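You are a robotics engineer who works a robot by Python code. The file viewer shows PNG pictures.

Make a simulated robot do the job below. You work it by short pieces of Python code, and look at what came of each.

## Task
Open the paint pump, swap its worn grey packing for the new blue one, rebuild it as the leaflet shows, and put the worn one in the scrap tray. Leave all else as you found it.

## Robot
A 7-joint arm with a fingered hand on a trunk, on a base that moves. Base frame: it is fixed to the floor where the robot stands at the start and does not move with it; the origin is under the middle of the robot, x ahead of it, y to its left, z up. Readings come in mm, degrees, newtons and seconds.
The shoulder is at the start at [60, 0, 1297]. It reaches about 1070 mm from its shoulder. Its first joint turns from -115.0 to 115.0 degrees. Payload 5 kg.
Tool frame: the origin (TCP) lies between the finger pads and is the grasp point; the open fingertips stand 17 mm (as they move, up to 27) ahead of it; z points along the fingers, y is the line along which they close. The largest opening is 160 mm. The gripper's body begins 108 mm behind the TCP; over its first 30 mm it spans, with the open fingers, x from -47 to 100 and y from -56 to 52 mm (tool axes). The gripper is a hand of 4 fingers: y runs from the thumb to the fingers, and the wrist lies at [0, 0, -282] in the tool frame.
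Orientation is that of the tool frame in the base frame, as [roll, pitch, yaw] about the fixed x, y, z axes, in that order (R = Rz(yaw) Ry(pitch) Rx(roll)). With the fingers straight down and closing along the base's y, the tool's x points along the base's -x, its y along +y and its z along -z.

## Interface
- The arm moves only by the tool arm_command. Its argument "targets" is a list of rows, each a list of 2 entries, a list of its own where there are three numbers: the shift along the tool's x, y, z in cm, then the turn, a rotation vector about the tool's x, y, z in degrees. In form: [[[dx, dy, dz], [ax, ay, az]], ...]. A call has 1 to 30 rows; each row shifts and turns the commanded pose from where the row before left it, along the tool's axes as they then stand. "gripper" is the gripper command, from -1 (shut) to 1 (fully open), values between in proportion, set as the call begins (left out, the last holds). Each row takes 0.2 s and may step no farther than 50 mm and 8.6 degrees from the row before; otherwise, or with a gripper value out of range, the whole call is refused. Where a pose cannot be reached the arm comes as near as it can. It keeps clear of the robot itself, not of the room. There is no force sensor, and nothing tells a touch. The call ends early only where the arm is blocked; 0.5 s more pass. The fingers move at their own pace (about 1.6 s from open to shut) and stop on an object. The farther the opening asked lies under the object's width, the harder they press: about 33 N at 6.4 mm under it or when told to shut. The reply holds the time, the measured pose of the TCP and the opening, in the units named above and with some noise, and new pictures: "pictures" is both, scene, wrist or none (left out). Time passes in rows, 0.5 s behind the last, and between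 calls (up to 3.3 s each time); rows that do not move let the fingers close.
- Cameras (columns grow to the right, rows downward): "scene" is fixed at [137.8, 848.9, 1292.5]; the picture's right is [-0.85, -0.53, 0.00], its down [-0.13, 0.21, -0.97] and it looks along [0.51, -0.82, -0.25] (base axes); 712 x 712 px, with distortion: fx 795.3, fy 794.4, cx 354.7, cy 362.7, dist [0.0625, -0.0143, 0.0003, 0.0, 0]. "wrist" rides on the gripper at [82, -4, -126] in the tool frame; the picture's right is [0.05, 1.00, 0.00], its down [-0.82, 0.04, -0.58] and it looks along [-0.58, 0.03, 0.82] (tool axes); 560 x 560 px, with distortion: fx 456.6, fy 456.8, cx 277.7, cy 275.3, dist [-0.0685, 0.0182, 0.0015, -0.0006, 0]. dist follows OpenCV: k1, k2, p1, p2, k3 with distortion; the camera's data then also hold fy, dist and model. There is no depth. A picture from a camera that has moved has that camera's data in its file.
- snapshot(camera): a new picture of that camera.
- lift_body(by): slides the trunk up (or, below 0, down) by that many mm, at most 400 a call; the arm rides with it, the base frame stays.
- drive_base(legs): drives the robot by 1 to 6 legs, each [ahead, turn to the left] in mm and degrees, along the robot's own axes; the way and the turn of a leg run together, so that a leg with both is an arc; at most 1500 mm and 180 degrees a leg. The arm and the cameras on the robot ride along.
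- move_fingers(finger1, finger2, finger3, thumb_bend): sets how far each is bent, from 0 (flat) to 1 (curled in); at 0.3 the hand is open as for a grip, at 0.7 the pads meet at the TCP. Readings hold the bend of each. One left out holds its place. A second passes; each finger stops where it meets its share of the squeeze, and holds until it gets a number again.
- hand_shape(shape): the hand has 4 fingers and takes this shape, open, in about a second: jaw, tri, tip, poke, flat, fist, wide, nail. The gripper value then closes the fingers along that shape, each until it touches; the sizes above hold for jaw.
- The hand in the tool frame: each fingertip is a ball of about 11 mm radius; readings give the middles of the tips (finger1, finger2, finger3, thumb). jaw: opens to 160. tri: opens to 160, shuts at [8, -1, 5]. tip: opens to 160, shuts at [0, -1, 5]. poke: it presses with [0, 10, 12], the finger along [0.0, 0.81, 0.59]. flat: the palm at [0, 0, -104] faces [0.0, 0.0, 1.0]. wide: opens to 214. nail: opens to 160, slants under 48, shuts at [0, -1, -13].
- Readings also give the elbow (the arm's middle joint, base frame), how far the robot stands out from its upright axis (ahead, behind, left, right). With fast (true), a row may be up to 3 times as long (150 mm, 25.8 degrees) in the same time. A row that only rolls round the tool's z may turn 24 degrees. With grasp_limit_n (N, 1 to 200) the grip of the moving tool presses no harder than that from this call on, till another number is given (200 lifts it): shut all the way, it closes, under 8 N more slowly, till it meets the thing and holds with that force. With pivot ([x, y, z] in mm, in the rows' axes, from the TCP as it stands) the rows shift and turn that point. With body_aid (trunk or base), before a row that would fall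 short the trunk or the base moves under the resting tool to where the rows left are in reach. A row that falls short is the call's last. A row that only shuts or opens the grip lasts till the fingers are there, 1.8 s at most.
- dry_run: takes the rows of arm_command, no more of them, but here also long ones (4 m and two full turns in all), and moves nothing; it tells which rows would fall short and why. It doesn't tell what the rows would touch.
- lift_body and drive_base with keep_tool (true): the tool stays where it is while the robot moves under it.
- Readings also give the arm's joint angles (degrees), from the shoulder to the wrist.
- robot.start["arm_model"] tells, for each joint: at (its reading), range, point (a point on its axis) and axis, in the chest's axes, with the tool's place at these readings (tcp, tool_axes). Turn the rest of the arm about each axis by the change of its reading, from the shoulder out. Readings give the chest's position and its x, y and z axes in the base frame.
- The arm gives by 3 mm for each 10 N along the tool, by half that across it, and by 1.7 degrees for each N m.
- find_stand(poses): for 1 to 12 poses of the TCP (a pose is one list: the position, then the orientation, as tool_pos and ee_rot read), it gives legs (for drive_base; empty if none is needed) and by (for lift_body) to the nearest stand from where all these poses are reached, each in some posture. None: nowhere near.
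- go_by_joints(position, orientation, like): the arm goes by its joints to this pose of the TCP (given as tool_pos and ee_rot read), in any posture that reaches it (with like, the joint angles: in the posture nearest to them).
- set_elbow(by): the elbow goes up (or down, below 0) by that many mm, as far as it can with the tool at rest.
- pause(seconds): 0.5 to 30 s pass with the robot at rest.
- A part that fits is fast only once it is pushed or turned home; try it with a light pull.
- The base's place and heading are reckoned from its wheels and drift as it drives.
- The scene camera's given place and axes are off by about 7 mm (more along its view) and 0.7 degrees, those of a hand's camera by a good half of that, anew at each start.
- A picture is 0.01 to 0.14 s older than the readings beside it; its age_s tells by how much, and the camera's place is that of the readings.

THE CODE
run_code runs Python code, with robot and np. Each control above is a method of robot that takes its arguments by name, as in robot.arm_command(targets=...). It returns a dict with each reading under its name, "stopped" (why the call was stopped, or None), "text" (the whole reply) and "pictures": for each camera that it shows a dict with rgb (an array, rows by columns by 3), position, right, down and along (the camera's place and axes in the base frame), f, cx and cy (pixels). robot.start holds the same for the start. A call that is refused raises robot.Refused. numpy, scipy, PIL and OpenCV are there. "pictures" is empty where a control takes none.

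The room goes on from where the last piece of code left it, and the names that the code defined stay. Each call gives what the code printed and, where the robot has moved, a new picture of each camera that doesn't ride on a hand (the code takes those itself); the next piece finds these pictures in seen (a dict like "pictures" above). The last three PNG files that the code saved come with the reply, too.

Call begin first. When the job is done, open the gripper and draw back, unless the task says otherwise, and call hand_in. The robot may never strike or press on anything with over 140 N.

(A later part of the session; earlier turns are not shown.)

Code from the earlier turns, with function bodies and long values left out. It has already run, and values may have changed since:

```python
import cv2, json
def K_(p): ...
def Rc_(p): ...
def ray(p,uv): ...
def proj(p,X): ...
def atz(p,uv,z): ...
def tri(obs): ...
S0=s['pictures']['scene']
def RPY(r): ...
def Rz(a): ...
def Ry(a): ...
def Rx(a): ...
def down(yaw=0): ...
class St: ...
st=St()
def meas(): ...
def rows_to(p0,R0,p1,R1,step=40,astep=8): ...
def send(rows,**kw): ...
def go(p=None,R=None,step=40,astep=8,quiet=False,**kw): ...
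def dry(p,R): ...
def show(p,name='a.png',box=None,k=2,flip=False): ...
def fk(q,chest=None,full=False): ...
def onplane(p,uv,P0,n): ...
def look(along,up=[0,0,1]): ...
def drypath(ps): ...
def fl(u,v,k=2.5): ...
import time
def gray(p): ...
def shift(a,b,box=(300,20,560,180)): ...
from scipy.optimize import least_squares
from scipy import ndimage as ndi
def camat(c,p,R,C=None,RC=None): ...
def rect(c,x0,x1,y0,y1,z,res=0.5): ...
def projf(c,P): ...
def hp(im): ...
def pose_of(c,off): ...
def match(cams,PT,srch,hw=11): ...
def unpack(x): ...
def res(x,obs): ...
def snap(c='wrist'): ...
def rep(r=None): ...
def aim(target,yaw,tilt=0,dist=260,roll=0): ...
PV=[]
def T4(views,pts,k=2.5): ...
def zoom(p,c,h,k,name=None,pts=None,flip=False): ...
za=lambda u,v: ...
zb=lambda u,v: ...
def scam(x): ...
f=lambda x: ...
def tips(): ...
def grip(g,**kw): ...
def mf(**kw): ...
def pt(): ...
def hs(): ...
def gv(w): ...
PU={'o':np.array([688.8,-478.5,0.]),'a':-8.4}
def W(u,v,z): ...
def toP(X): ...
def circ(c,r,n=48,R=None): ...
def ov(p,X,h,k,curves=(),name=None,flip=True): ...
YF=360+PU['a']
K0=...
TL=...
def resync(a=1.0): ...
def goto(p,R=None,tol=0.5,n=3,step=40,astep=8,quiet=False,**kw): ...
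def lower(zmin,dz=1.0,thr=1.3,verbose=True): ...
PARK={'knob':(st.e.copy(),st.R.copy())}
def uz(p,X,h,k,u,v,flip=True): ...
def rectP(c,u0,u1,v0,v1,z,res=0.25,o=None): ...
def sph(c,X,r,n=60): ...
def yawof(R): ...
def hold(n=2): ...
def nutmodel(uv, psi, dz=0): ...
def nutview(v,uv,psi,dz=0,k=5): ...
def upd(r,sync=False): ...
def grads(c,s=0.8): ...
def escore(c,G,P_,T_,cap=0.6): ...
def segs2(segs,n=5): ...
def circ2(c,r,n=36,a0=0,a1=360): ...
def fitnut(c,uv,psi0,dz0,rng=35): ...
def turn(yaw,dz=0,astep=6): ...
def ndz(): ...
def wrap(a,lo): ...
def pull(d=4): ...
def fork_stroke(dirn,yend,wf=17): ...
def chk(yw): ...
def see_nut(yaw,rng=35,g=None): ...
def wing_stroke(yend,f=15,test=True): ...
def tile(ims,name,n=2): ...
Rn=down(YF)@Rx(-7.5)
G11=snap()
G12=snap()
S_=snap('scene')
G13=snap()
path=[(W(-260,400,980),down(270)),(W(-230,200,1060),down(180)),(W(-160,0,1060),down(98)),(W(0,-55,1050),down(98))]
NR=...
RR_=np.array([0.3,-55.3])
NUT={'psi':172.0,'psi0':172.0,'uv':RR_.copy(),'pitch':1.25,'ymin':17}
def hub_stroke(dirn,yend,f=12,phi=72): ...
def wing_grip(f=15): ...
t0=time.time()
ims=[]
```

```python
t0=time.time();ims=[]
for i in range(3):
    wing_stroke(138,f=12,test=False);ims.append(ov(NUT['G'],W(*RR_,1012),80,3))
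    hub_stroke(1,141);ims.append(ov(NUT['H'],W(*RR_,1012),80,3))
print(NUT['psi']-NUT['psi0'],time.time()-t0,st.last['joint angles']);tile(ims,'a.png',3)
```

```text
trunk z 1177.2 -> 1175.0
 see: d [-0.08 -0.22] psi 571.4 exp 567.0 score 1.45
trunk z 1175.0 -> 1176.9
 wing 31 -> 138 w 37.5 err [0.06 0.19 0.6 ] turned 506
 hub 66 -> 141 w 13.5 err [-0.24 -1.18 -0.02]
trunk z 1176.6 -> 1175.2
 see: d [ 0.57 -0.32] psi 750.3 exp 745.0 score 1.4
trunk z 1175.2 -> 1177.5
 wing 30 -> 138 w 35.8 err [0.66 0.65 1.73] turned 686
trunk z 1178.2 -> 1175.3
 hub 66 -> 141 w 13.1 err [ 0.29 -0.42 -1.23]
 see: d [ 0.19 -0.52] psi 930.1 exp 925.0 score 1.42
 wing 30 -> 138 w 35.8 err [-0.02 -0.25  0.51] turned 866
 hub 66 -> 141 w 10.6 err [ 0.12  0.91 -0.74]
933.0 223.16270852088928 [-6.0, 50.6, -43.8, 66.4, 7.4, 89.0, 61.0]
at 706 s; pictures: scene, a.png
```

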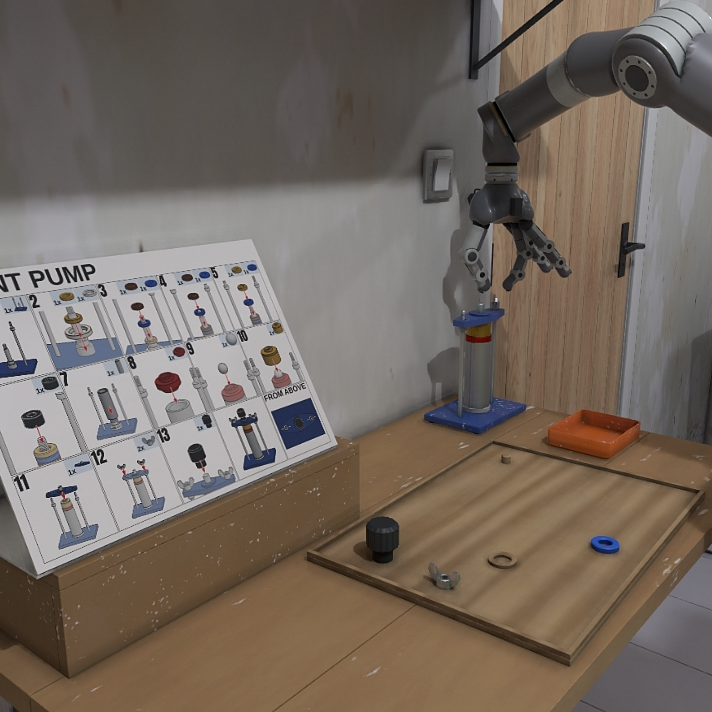

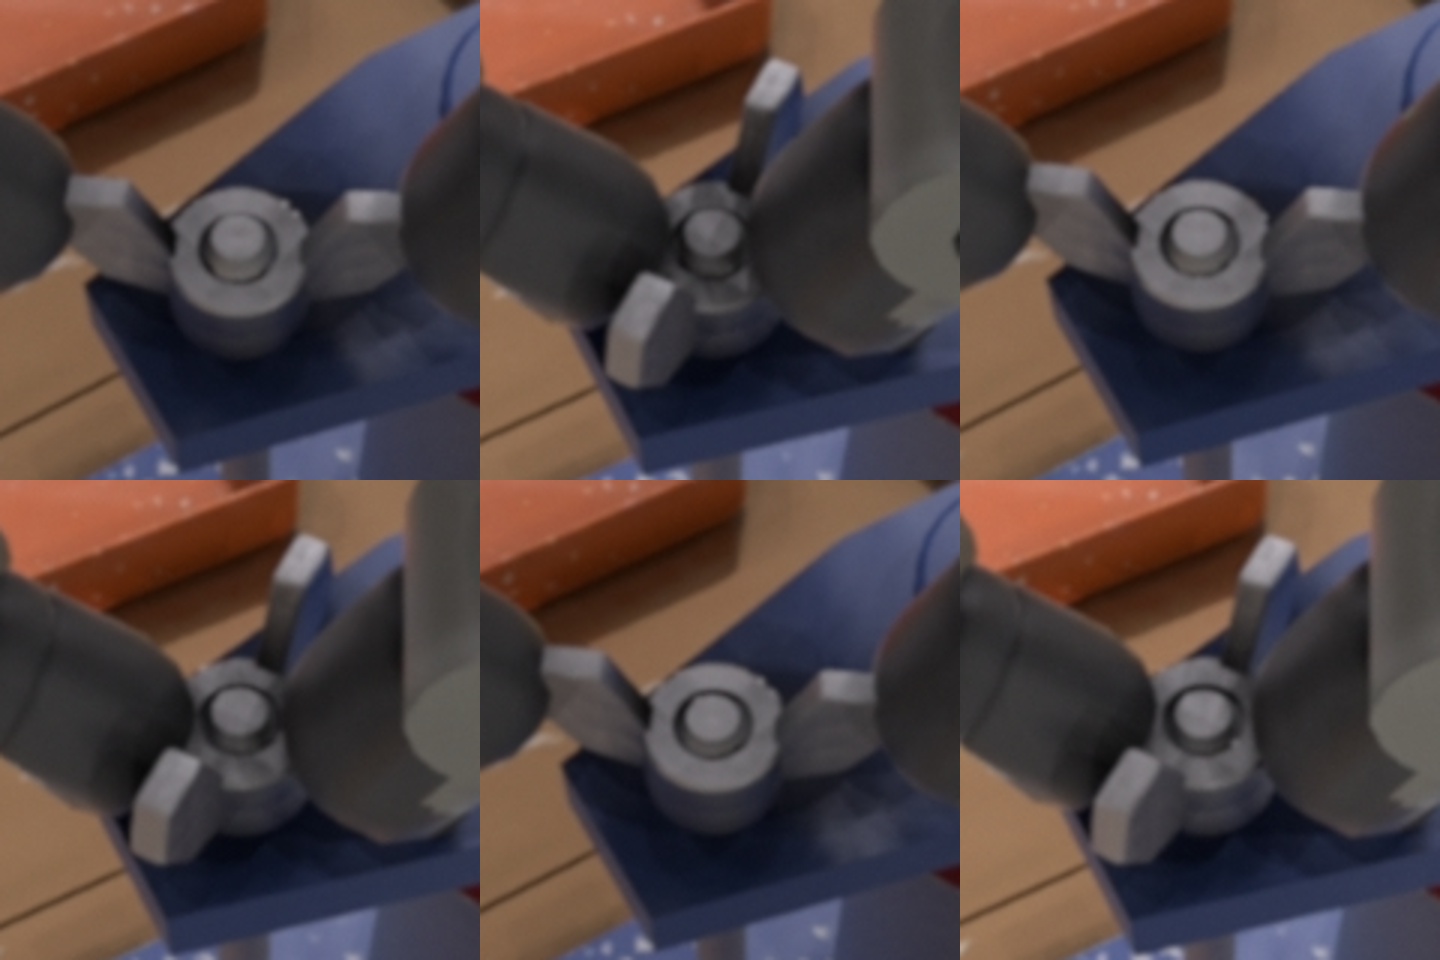

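```python
t0=time.time();ims=[]
for i in range(3):
    wing_stroke(138,f=10,test=False);ims.append(ov(NUT['G'],W(*RR_,1012),80,3))
    hub_stroke(1,141);ims.append(ov(NUT['H'],W(*RR_,1012),80,3))
print(NUT['psi']-NUT['psi0'],time.time()-t0,st.last['joint angles']);tile(ims,'a.png',3)
```

```text
see: d [-0.07 -0.08] psi 1108.7 exp 1105.0 score 1.43
trunk z 1175.5 -> 1179.1
 wing 29 -> 138 w 36.8 err [0.82 0.12 1.94] turned 1046
trunk z 1179.1 -> 1176.3
 hub 66 -> 141 w 10.6 err [-2.24 -2.73  6.91]
trunk z 1176.2 -> 1177.7
trunk z 1177.7 -> 1175.8
 see: d [-3.85  2.75] psi 1319.2 exp 1285.0 score 1.01
Traceback (most recent call last):
  File "code65", line 4, in <module>
    wing_stroke(138,f=10,test=False);ims.append(ov(NUT['G'],W(*RR_,1012),80,3))
    ~~~~~~~~~~~^^^^^^^^^^^^^^^^^^^^^
  File "code55", line 20, in wing_stroke
    yw=wing_grip(f);d=yend-yw
  File "code63", line 14, in wing_grip
    x_=see_nut(chk(wrap(NUT['psi'],-12)),g=gv(50));yw=chk(wrap(NUT['psi'],-12))
  File "code55", line 17, in see_nut
    if s_<1.15 or np.abs(x_[:2]).max()>2.5: raise RuntimeError('poor fit')
                                            ^^^^^^^^^^^^^^^^^^^^^^^^^^^^^^
RuntimeError: poor fit
at 734 s; pictures: scene
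```

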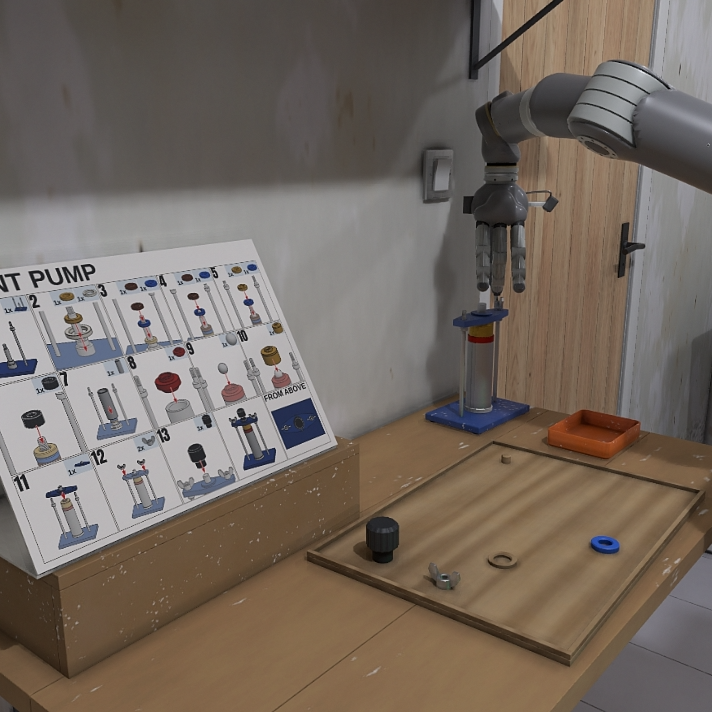

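```python
S_=snap('scene')
tile([ov(NUT['G'],W(*RR_,1012),130,3),ov(NUT['H'],W(*RR_,1012),130,3),ov(NUT['V'],W(*RR_,1012),130,3)],'a.png',3)
tile([zoom(S0,(480,360),85,5),zoom(S_,(480,360),85,5)],'b.png')
show(NUT['V'],'c.png',k=2,flip=True)
```

```text
at 734 s; pictures: a.png, b.png, c.png
```

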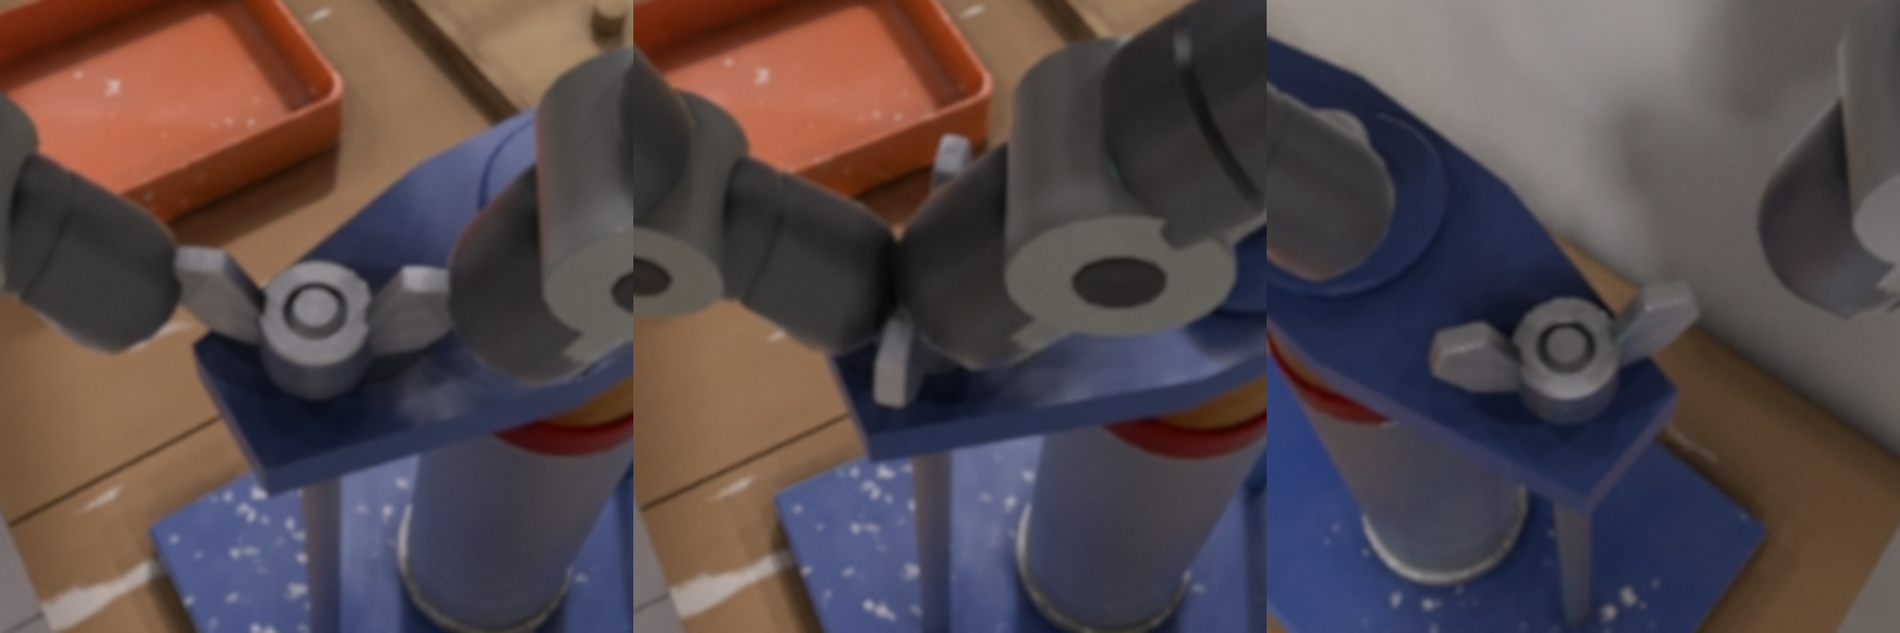

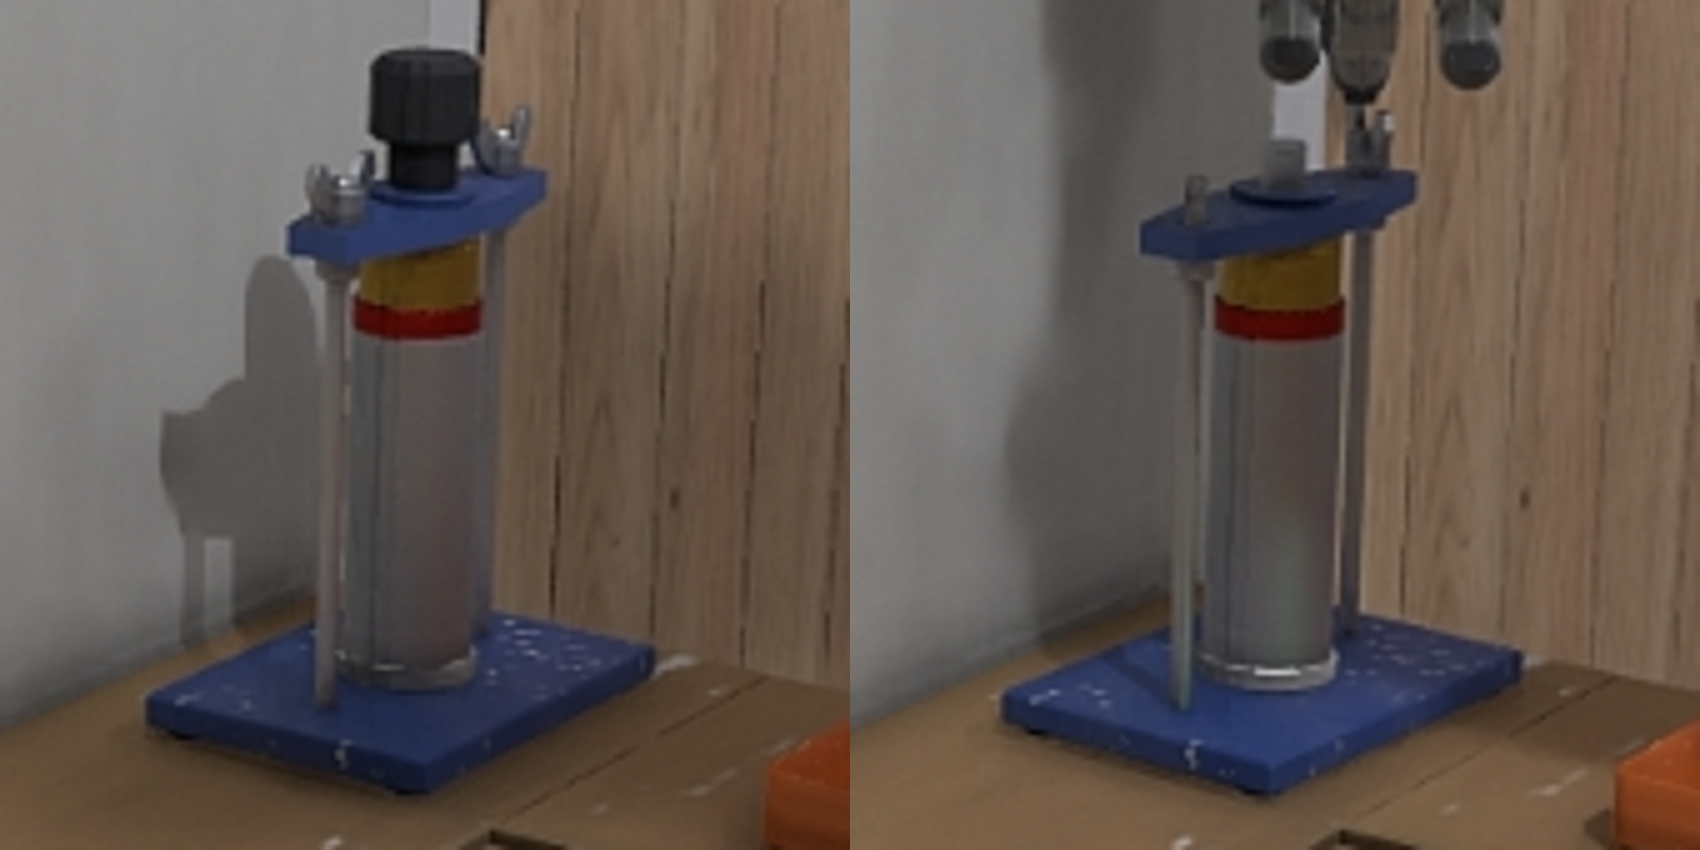

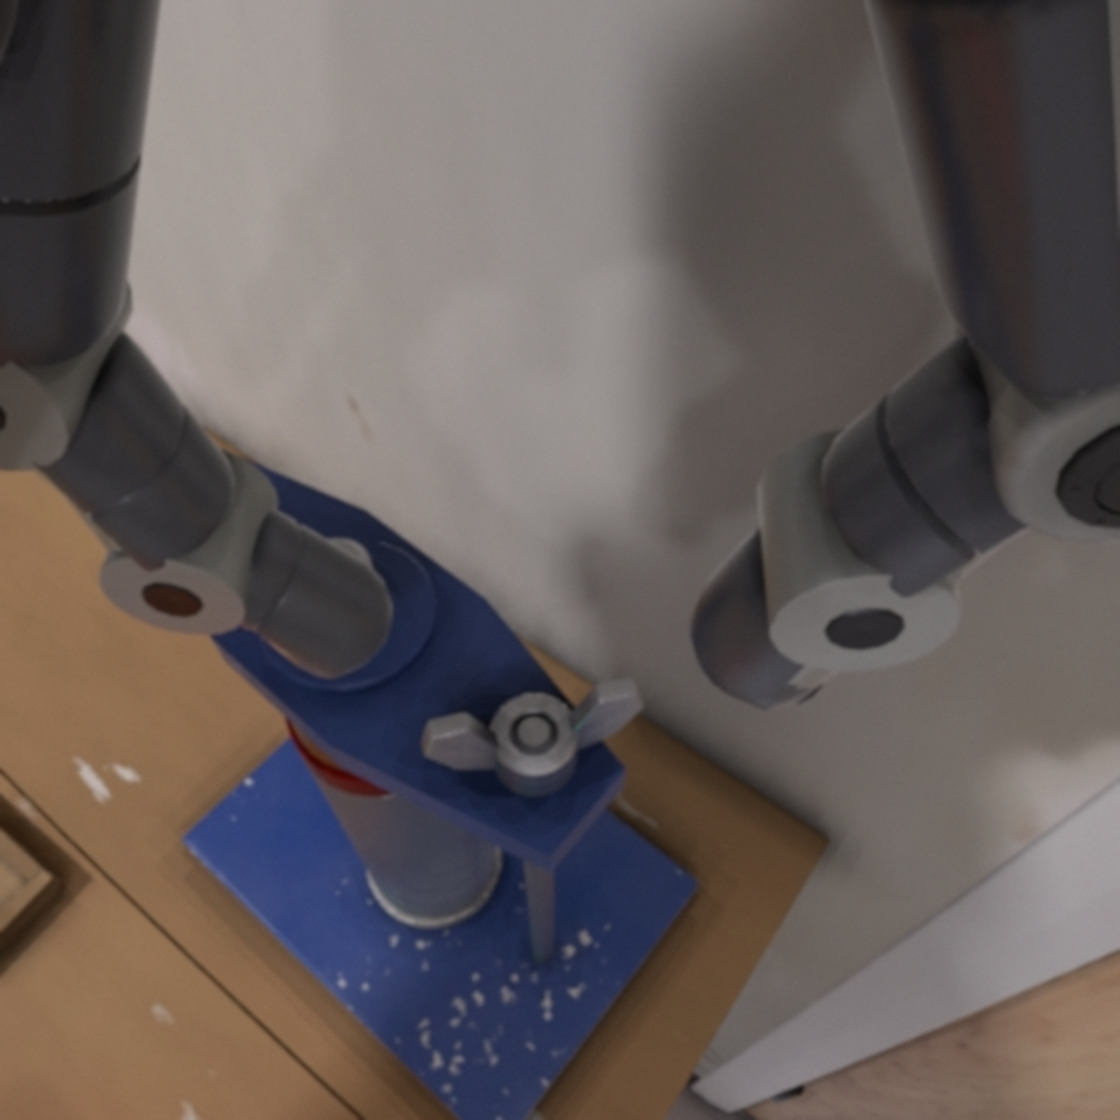

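```python
def specks(c,res=0.4):
    im=rectP(c,-75,75,-100,100,813.5,res).astype(np.float32)
    r=im[...,0];d=cv2.GaussianBlur(r,(0,0),2)-cv2.GaussianBlur(r,(0,0),7)
    med=cv2.medianBlur(im.astype(np.uint8),31).astype(np.float32)
    blue=(med[...,2]>1.6*med[...,0])&(med[...,2]>40)
    blue=cv2.erode(blue.astype(np.uint8),np.ones((9,9)))>0
    mx=(d==ndi.maximum_filter(d,7))&(d>6)&blue
    out=[]
    for i,j in zip(*np.nonzero(mx)):
        if 0<i<d.shape[0]-1 and 0<j<d.shape[1]-1:
            di=.5*(d[i-1,j]-d[i+1,j])/(d[i-1,j]-2*d[i,j]+d[i+1,j]);dj=.5*(d[i,j-1]-d[i,j+1])/(d[i,j-1]-2*d[i,j]+d[i,j+1])
            out.append((75-(i+di)*res,100-(j+dj)*res))
    return np.array(out)
def R2(a): return Rz(a)[:2,:2]
from scipy.spatial import cKDTree
def icp(ref,pts,rng=9,arng=5):
    T=cKDTree(pts);best=None
    for a in np.arange(-arng,arng+.1,.75):
        q=ref@R2(a).T
        for du in np.arange(-rng,rng+.1,1):
            for dv in np.arange(-rng,rng+.1,1):
                s_=np.exp(-T.query(q+[du,dv])[0]**2/2).sum()
                if best is None or s_>best[0]: best=(s_,du,dv,a)
    x=np.array(best[1:])
    for it in range(4):
        d,i=T.query(ref@R2(x[2]).T+x[:2]);m=d<1.2
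        x=least_squares(lambda x:(ref[m]@R2(x[2]).T+x[:2]-pts[i[m]]).ravel(),x,loss='soft_l1',f_scale=.3).x
    return x,int(m.sum())
sp=[specks(v) for v in (PV[3],PV[1],PV[2],K0,PV[0])];print([len(s_) for s_ in sp])
offs=[np.zeros(3)];allp=[sp[0]]
for s_ in sp[1:]:
    x_,n=icp(sp[0],s_,3,0.75);print(x_,n);offs.append(x_);allp.append((s_-x_[:2])@R2(x_[2]))
mo=np.mean(offs,0);allp=np.vstack(allp);T=cKDTree(allp);used=np.zeros(len(allp),bool);REF=[]
for i in range(len(allp)):
    if used[i]: continue
    g=T.query_ball_point(allp[i],1.0);used[g]=True
    if len(g)>=2: REF.append(allp[g].mean(0))
REF=np.array(REF)@R2(mo[2]).T+mo[:2];print(len(REF),mo)
PU0=dict(PU)
for v in (NUT['V'],NUT['G'],NUT['H'],NR[1],NR[2]): print(icp(REF,specks(v)))
```

```text
[55, 48, 47, 53, 58]
[-0.36  0.95  0.07] 37
[-0.28  0.84  0.05] 39
[-0.42  1.62  0.03] 42
[0.87 0.94 0.08] 40
49 [-0.04  0.87  0.05]
(array([-3.98, -0.88, -2.82]), 38)
(array([-0.14,  0.73,  0.02]), 15)
(array([-2.74, -0.25, -2.9 ]), 13)
(array([-1.23,  0.79, -0.01]), 40)
(array([0.11, 0.16, 0.07]), 17)
at 734 s; pictures: none, as the robot has not moved
```

```python
def Bn(u,v,z): return PU0['o']+Rz(PU0['a'])@np.array([u,v,z],float)
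PU={'o':W(-3.3,-1.2,0),'a':-8.4-2.85};print(PU)
NUT['psi']=1305;ims=[];xs=[]
for yw in (25,80,135):
    goto(W(*RR_,1050),down(yw),n=1,quiet=True);V=snap();x_,s_=fitnut(V,RR_,1305,ndz());print(x_,s_,icp(REF,specks(V),3,1));ims.append(nutview(V,RR_+x_[:2],x_[2],ndz()));xs.append(x_)
tile(ims,'a.png',3)
```

```text
{'o': array([ 685.22, -478.78,    0.  ]), 'a': -11.25}
[  -0.04   -0.3  1300.35] 1.4619598030968708 (array([-0.96, -0.08,  0.05]), 38)
[  -0.87   -0.7  1301.67] 1.5283555004063634 (array([-1.27, -0.63, -0.02]), 32)
[   0.23   -1.1  1303.14] 1.680947552355712 (array([-0.65, -0.58,  0.1 ]), 17)
at 740 s; pictures: scene, a.png
```

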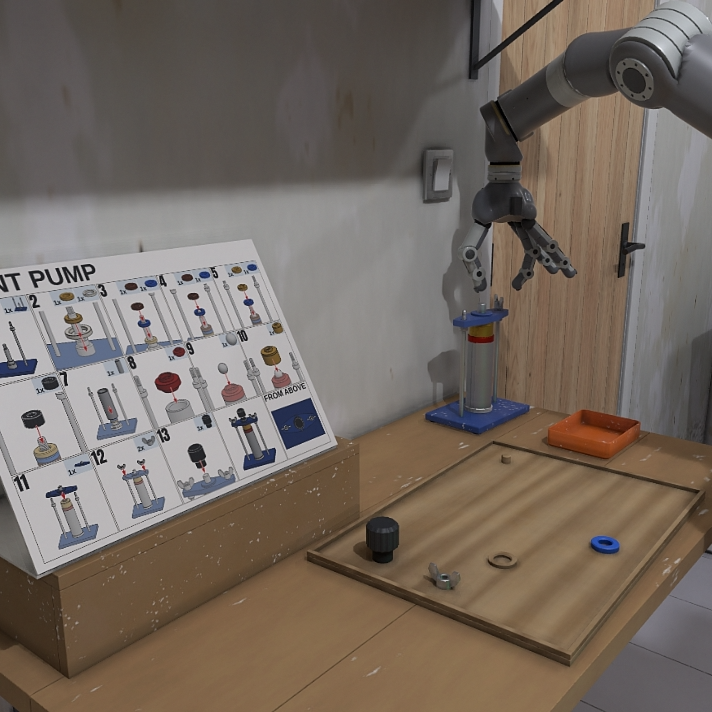

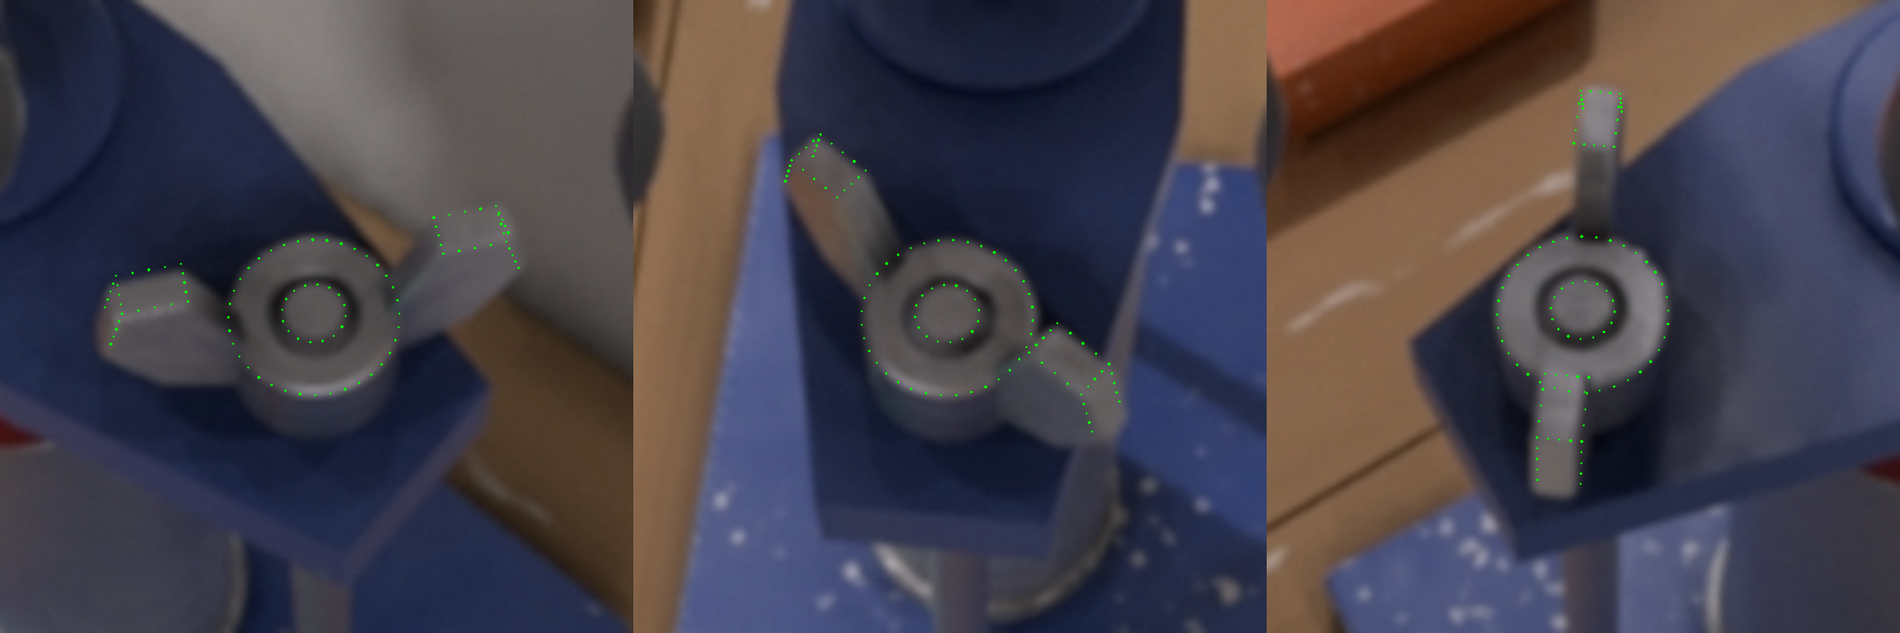

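```python
PU['o']=W(-0.4,-0.6,0);NUT['psi']=1301.5;NUT['psi0']=169.2;NUT['ymin']=5
def gopath(ps,step=40,astep=8.5,**kw):
    rows=[];p0,R0=st.p,st.R
    for p,R in ps:
        p=np.array(p,float);rows+=rows_to(p0,R0,p,R,step,astep);p0,R0=p,R
    r=send(rows,**kw);st.p,st.R=p0,R0
    if r['stopped']: print('STOPPED',r['text']);upd(r,True);raise RuntimeError('stopped')
    return r
def wing_grip(wc=38.5):
    x_=see_nut(chk(wrap(NUT['psi'],-12)),g=gv(50));yw=chk(wrap(NUT['psi'],-12))
    if yw<NUT['ymin']: raise RuntimeError('yaw low %s'%yw)
    goto(W(*(NUT['uv']+0.3*x_[:2]),1021+ndz()),down(yw),step=13,quiet=True,n=2,tol=.7)
    grip(gv(wc),grasp_limit_n=200);hold(1)
    return yw
def wing_stroke(yend,wc=38.5,press=0):
    yw=wing_grip(wc);d=yend-yw
    if press: go(st.p-[0,0,press],quiet=True)
    turn(yend,NUT['pitch']*d/360,astep=8);NUT['psi']+=d
    e=st.e-st.p;print(' wing',round(yw),'->',yend,'w',st.last['width'],st.last['bend'],'err',e,'turned',round(NUT['psi']-NUT['psi0']));NUT['G']=snap()
    grip(gv(50));go(st.p+[0,0,27+press],step=14,quiet=True)
    if np.abs(e[:2]).max()>2.6: raise RuntimeError('side error')
def arc(y0,y1,z0,z1,r=16.5,da=7.5):
    n=int(np.ceil(abs(y1-y0)/da));c=W(*NUT['uv'],0)
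    return [(c-r*down(y)[:,0]+[0,0,z],down(y)) for y,z in zip(np.linspace(y0,y1,n+1),np.linspace(z0,z1,n+1))]
def strad_stroke(yend,leave=True,wo=8):
    yw=chk(wrap(NUT['psi']-90,-12));d=yend-yw;z=1019.5+ndz()
    A=arc(yw,yend,z,z+NUT['pitch']*d/360,17.5)
    go(A[0][0]+[0,0,27],A[0][1],quiet=True,gripper=gv(16),grasp_limit_n=200)
    goto(*A[0],step=14,quiet=True,n=1,tol=.8);grip(gv(wo))
    gopath(A[1:]);NUT['psi']+=d-np.sign(d)*7
    e=st.e-st.p;print(' strad',round(yw),'->',yend,'w',st.last['width'],'err',e,'turned',round(NUT['psi']-NUT['psi0']));NUT['H']=snap();NUT['S']=snap('scene')
    if leave: grip(gv(16));go(st.p+[0,0,27],step=14,quiet=True)
    if np.abs(e).max()>2.6: raise RuntimeError('side error')
wing_stroke(138);strad_stroke(138)
tile([ov(NUT['G'],W(*RR_,1012),100,3),ov(NUT['H'],W(*RR_,1012),100,3),zoom(NUT['S'],(480,360),100,3)],'a.png',3)
print(icp(REF,specks(NUT['H']),3,1.5))
```

```text
see: d [-0.8  -0.72] psi 1300.9 exp 1301.5 score 1.48
 wing 41 -> 138 w 37.9 [0.02, 0.6, 0.02, 0.61] err [-0.43  0.19 -0.45] turned 1229
trunk z 1176.5 -> 1178.3
 strad 48 -> 138 w 8.9 err [-0.57  1.85  1.5 ] turned 1312
(array([-0.37,  0.72,  0.18]), 17)
at 759 s; pictures: scene, a.png
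```

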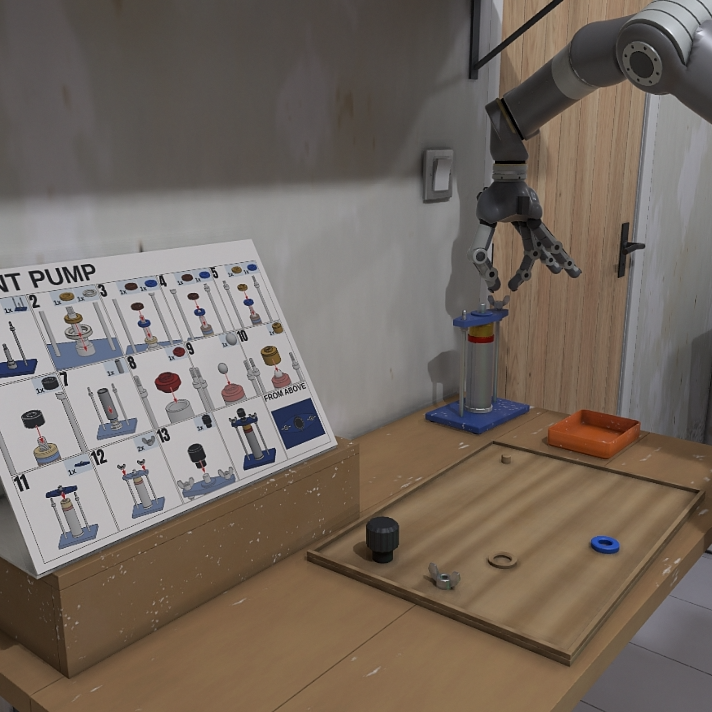

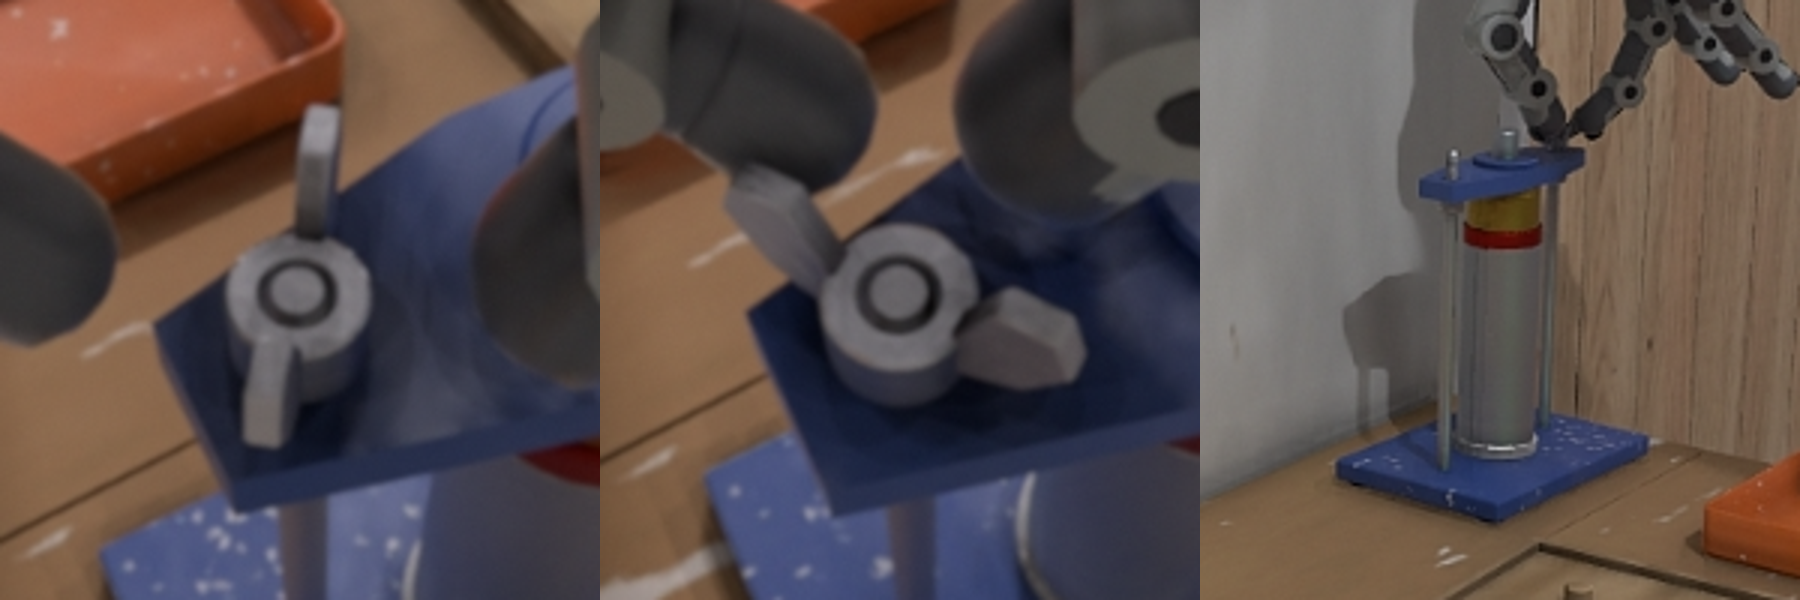

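```python
NUT['psi']=1355
x_=see_nut(90,rng=50,g=gv(50));nutview(NUT['V'],RR_+x_[:2],x_[2],ndz()).save('a.png')
```

```text
see: d [-0.59  0.3 ] psi 1376.3 exp 1355 score 1.57
at 762 s; pictures: scene, a.png
```

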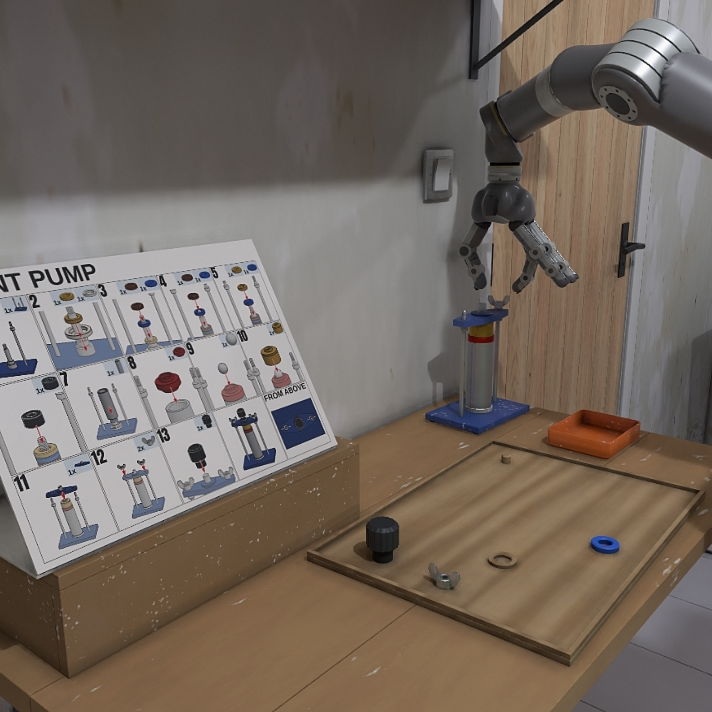

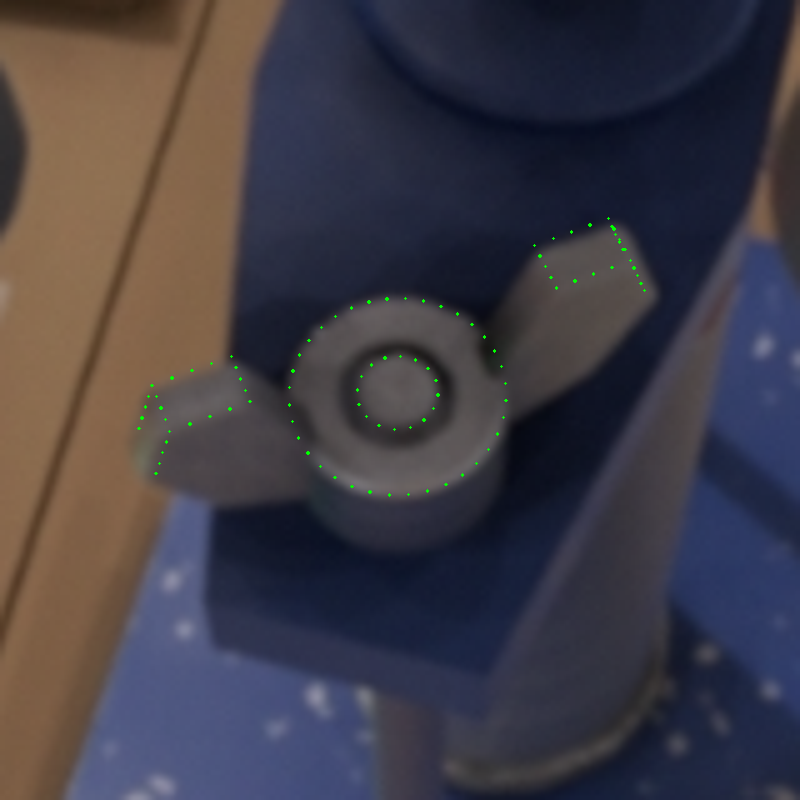

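```python
NUT['ymin']=15
def wing_grip(f=10):
    x_=see_nut(chk(wrap(NUT['psi'],-12)),g=gv(50));yw=chk(wrap(NUT['psi'],-12))
    if yw<NUT['ymin']: raise RuntimeError('yaw low %s'%yw)
    goto(W(*(NUT['uv']+0.3*x_[:2]),1021+ndz()),down(yw),step=13,quiet=True,n=2,tol=.7)
    grip(-1,grasp_limit_n=f);hold(2)
    if not 34<st.last['width']<42: raise RuntimeError('wing grip %s'%st.last['width'])
    return yw
ims=[]
strad_stroke(138);ims.append(ov(NUT['H'],W(*RR_,1012),100,3))
wing_stroke(138,10);ims.append(ov(NUT['G'],W(*RR_,1012),100,3))
strad_stroke(140,leave=False);ims.append(ov(NUT['H'],W(*RR_,1012),100,3))
tile(ims,'a.png',3);print(icp(REF,specks(NUT['H']),3,1.5))
```

```text
trunk z 1178.3 -> 1176.5
 strad 26 -> 138 w 8.7 err [-1.06  1.59 -0.92] turned 1312
 see: d [-0.59  0.48] psi 1476.8 exp 1481.0 score 1.48
trunk z 1176.6 -> 1178.1
 wing 37 -> 138 w 37.1 [0.27, 0.61, 0.27, 0.61] err [ 0.26 -0.28  1.21] turned 1409
trunk z 1178.1 -> 1174.7
trunk z 1174.7 -> 1176.3
 strad 48 -> 140 w 7.7 err [ 0.45  0.02 -0.52] turned 1494
(array([-0.29,  0.02,  0.05]), 18)
at 791 s; pictures: scene, a.png
```

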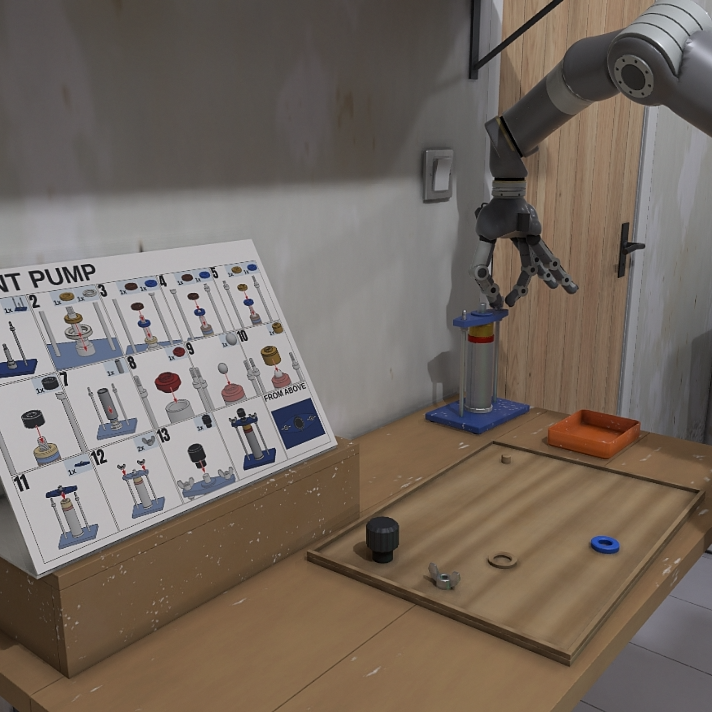

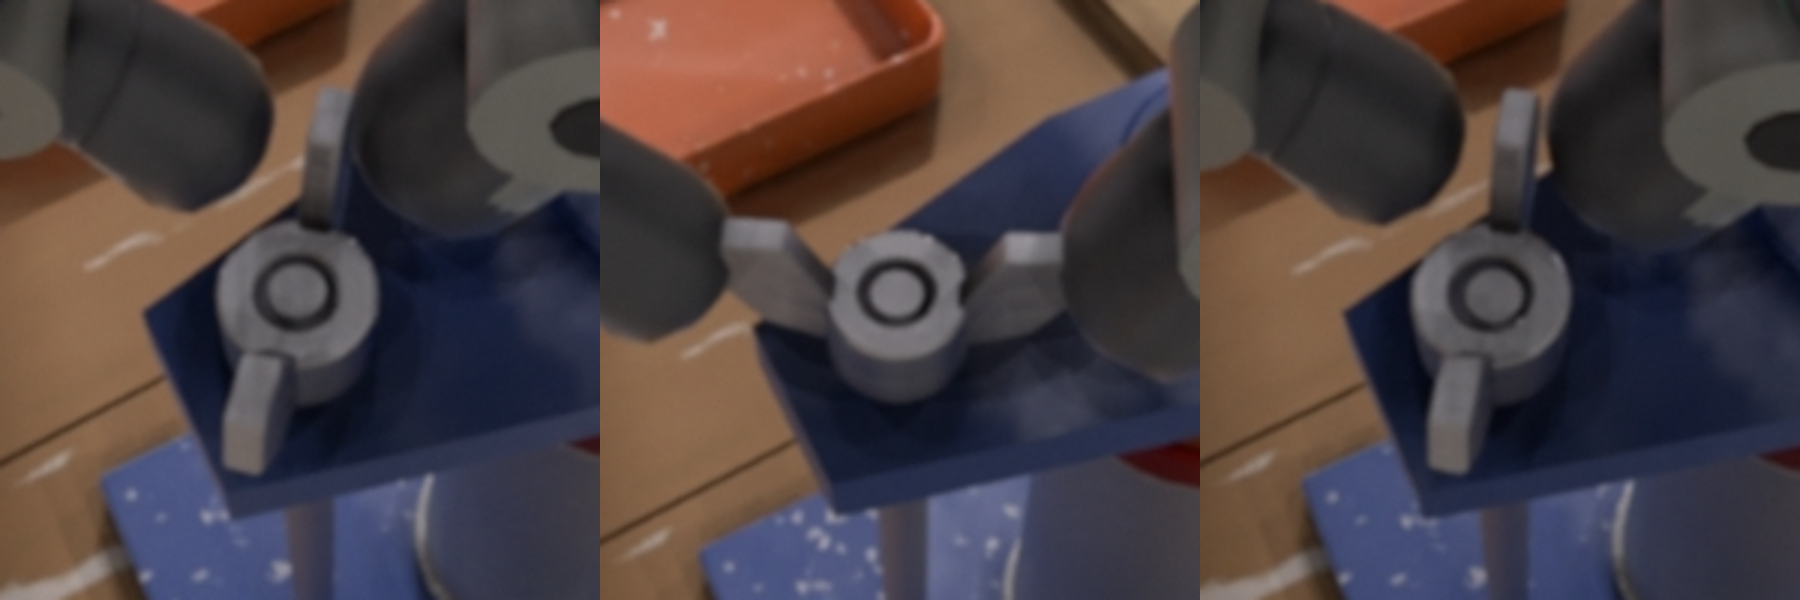

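```python
PC=np.array([0,-1.2,4.8])   # pinch centre in the tool frame (narrow things)
def atp(X,R,pc=PC): return np.array(X,float)-R@pc
yw=137;Rg=down(yw)@Rx(-7.5);X=W(*(RR_+[-0.3,0.2]),1002+16.8)-16.3*down(yw)[:,0]
grip(gv(14));goto(atp(X,Rg),Rg,astep=3)
G6=snap();grip(-1,grasp_limit_n=15);hold(2);pt();G7=snap()
go(st.p+[0,0,5],step=2,quiet=True);G8=snap();print(st.e-st.p)
tile([ov(v,W(*RR_,1012),80,4) for v in(G6,G7,G8)],'a.png',3)
```

```text
goto [ 661.66 -522.63 1023.72] e [-0.09 -0.26 -0.42] rot [-0.14 -0.26  0.45] q [-13.5, 54.0, -51.4, 70.5, 7.9, 87.4, 66.0] w 12.8
0.6 tip [0.19, 0.71, 0.25, 0.69] [[29.7, 102.0, 2.0], [0.6, 9.6, 6.3], [-29.8, 98.4, 4.4], [0.3, -12.3, 3.6]]
[ 0.06 -0.99 -0.63]
at 796 s; pictures: scene, a.png
```

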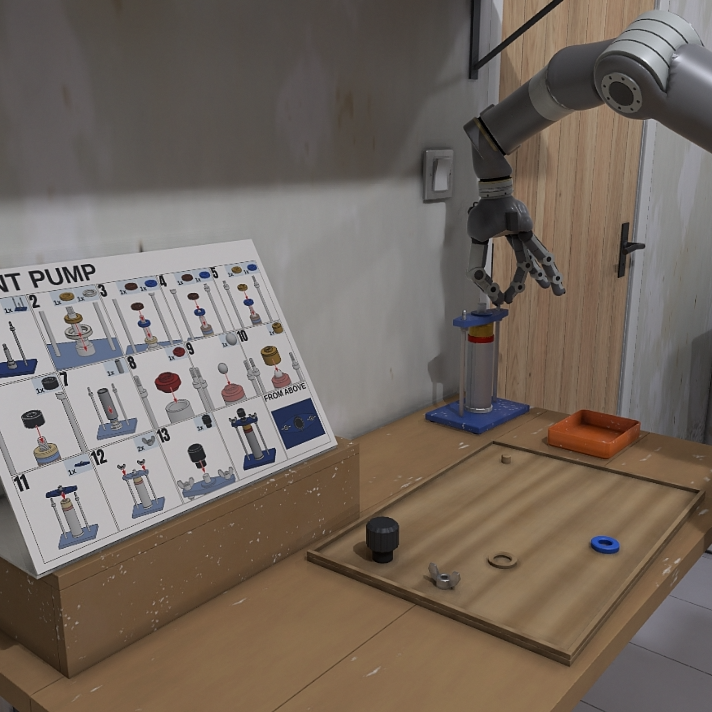

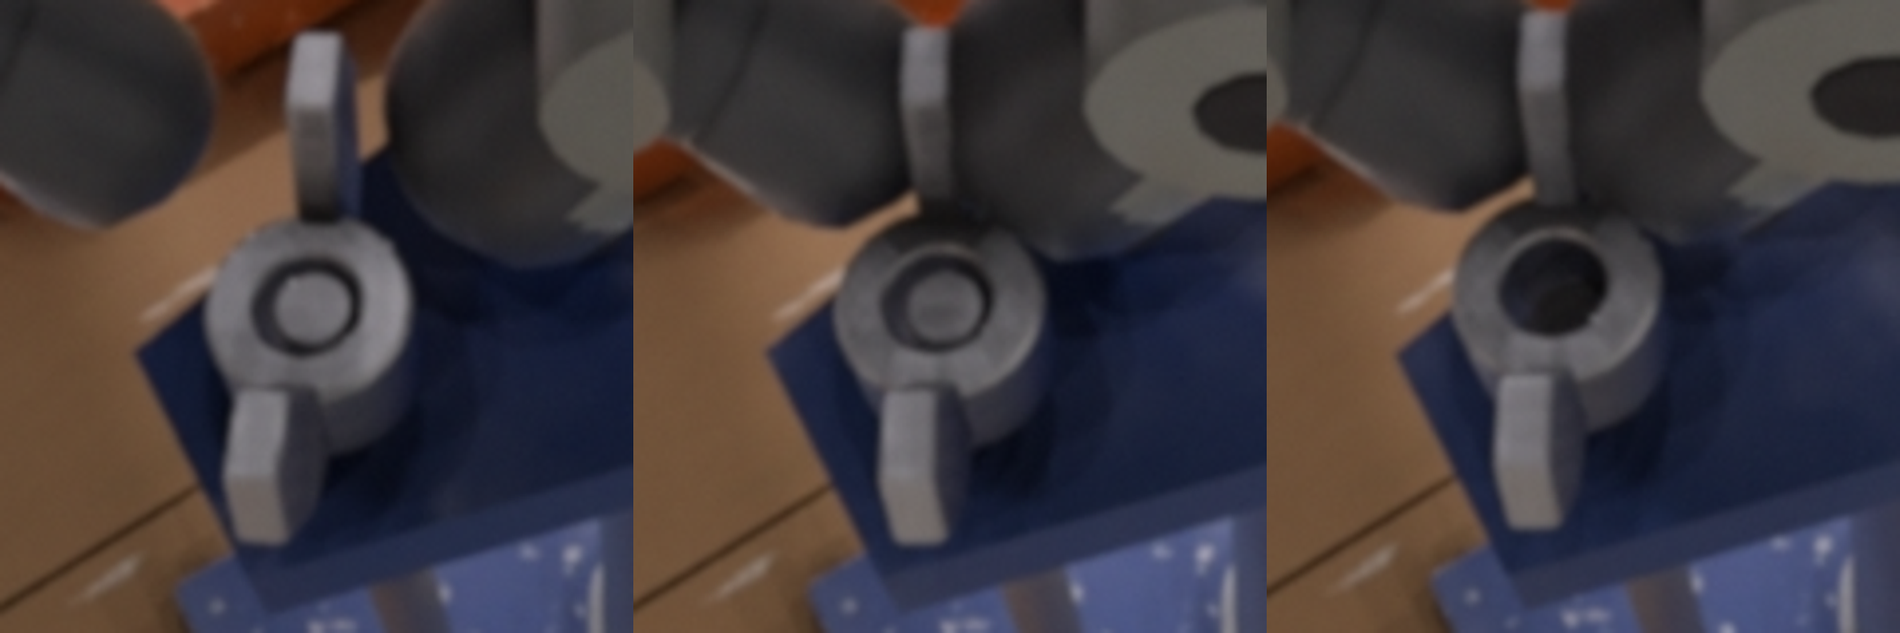

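```python
go(st.p+[0,0,10],step=3,quiet=True);go(st.p+[0,0,30],step=10,quiet=True);G9=snap()
Rn=down(YF)@Rx(-7.5)
path=[(Bn(-150,-20,1070),down(140)@Rx(-7.5)),(Bn(-230,200,1030),down(210)@Rx(-7.5)),(Bn(-300,400,950),down(290)@Rx(-7.5)),(Bn(-350,540,880),Rn)]
if drypath(path):
    gopath(path);resync(.7)
    goto(Bn(-350,540,835),Rn,step=15);G10=snap();S_=snap('scene')
    lower(827,thr=1.8)
    G11=snap();S2=snap('scene')
    tile([ov(G9,G9['est'][0]+G9['est'][1]@[16,0,12],80,4),ov(G10,G10['est'][0]+G10['est'][1]@[16,0,12],80,4),ov(G11,TL(16,0,12),80,4),ov(S_,TL(10,0,10),40,8,flip=False),ov(S2,TL(10,0,10),40,8,flip=False)],'a.png',3)
```

```text
every row is in reach

goto [421.3  107.26 835.  ] e [-0.04  0.   -0.07] rot [-0.05  0.09 -0.02] q [-43.9, 39.9, 6.2, 113.8, -3.7, 24.1, -48.0] w 0.5
[(834.0, 834.4, 1.8, -0.2), (833.0, 832.8, 0.1, -0.9), (832.0, 831.4, 0.5, -0.5), (831.0, 830.0, 0.8, -0.2), (830.0, 830.1, 0.8, -0.1), (829.0, 828.9, 0.8, -0.2), (828.0, 828.2, 1.2, -0.8), (827.0, 828.2, 1.5, -0.7)] w 0.7
at 811 s; pictures: scene, a.png
```

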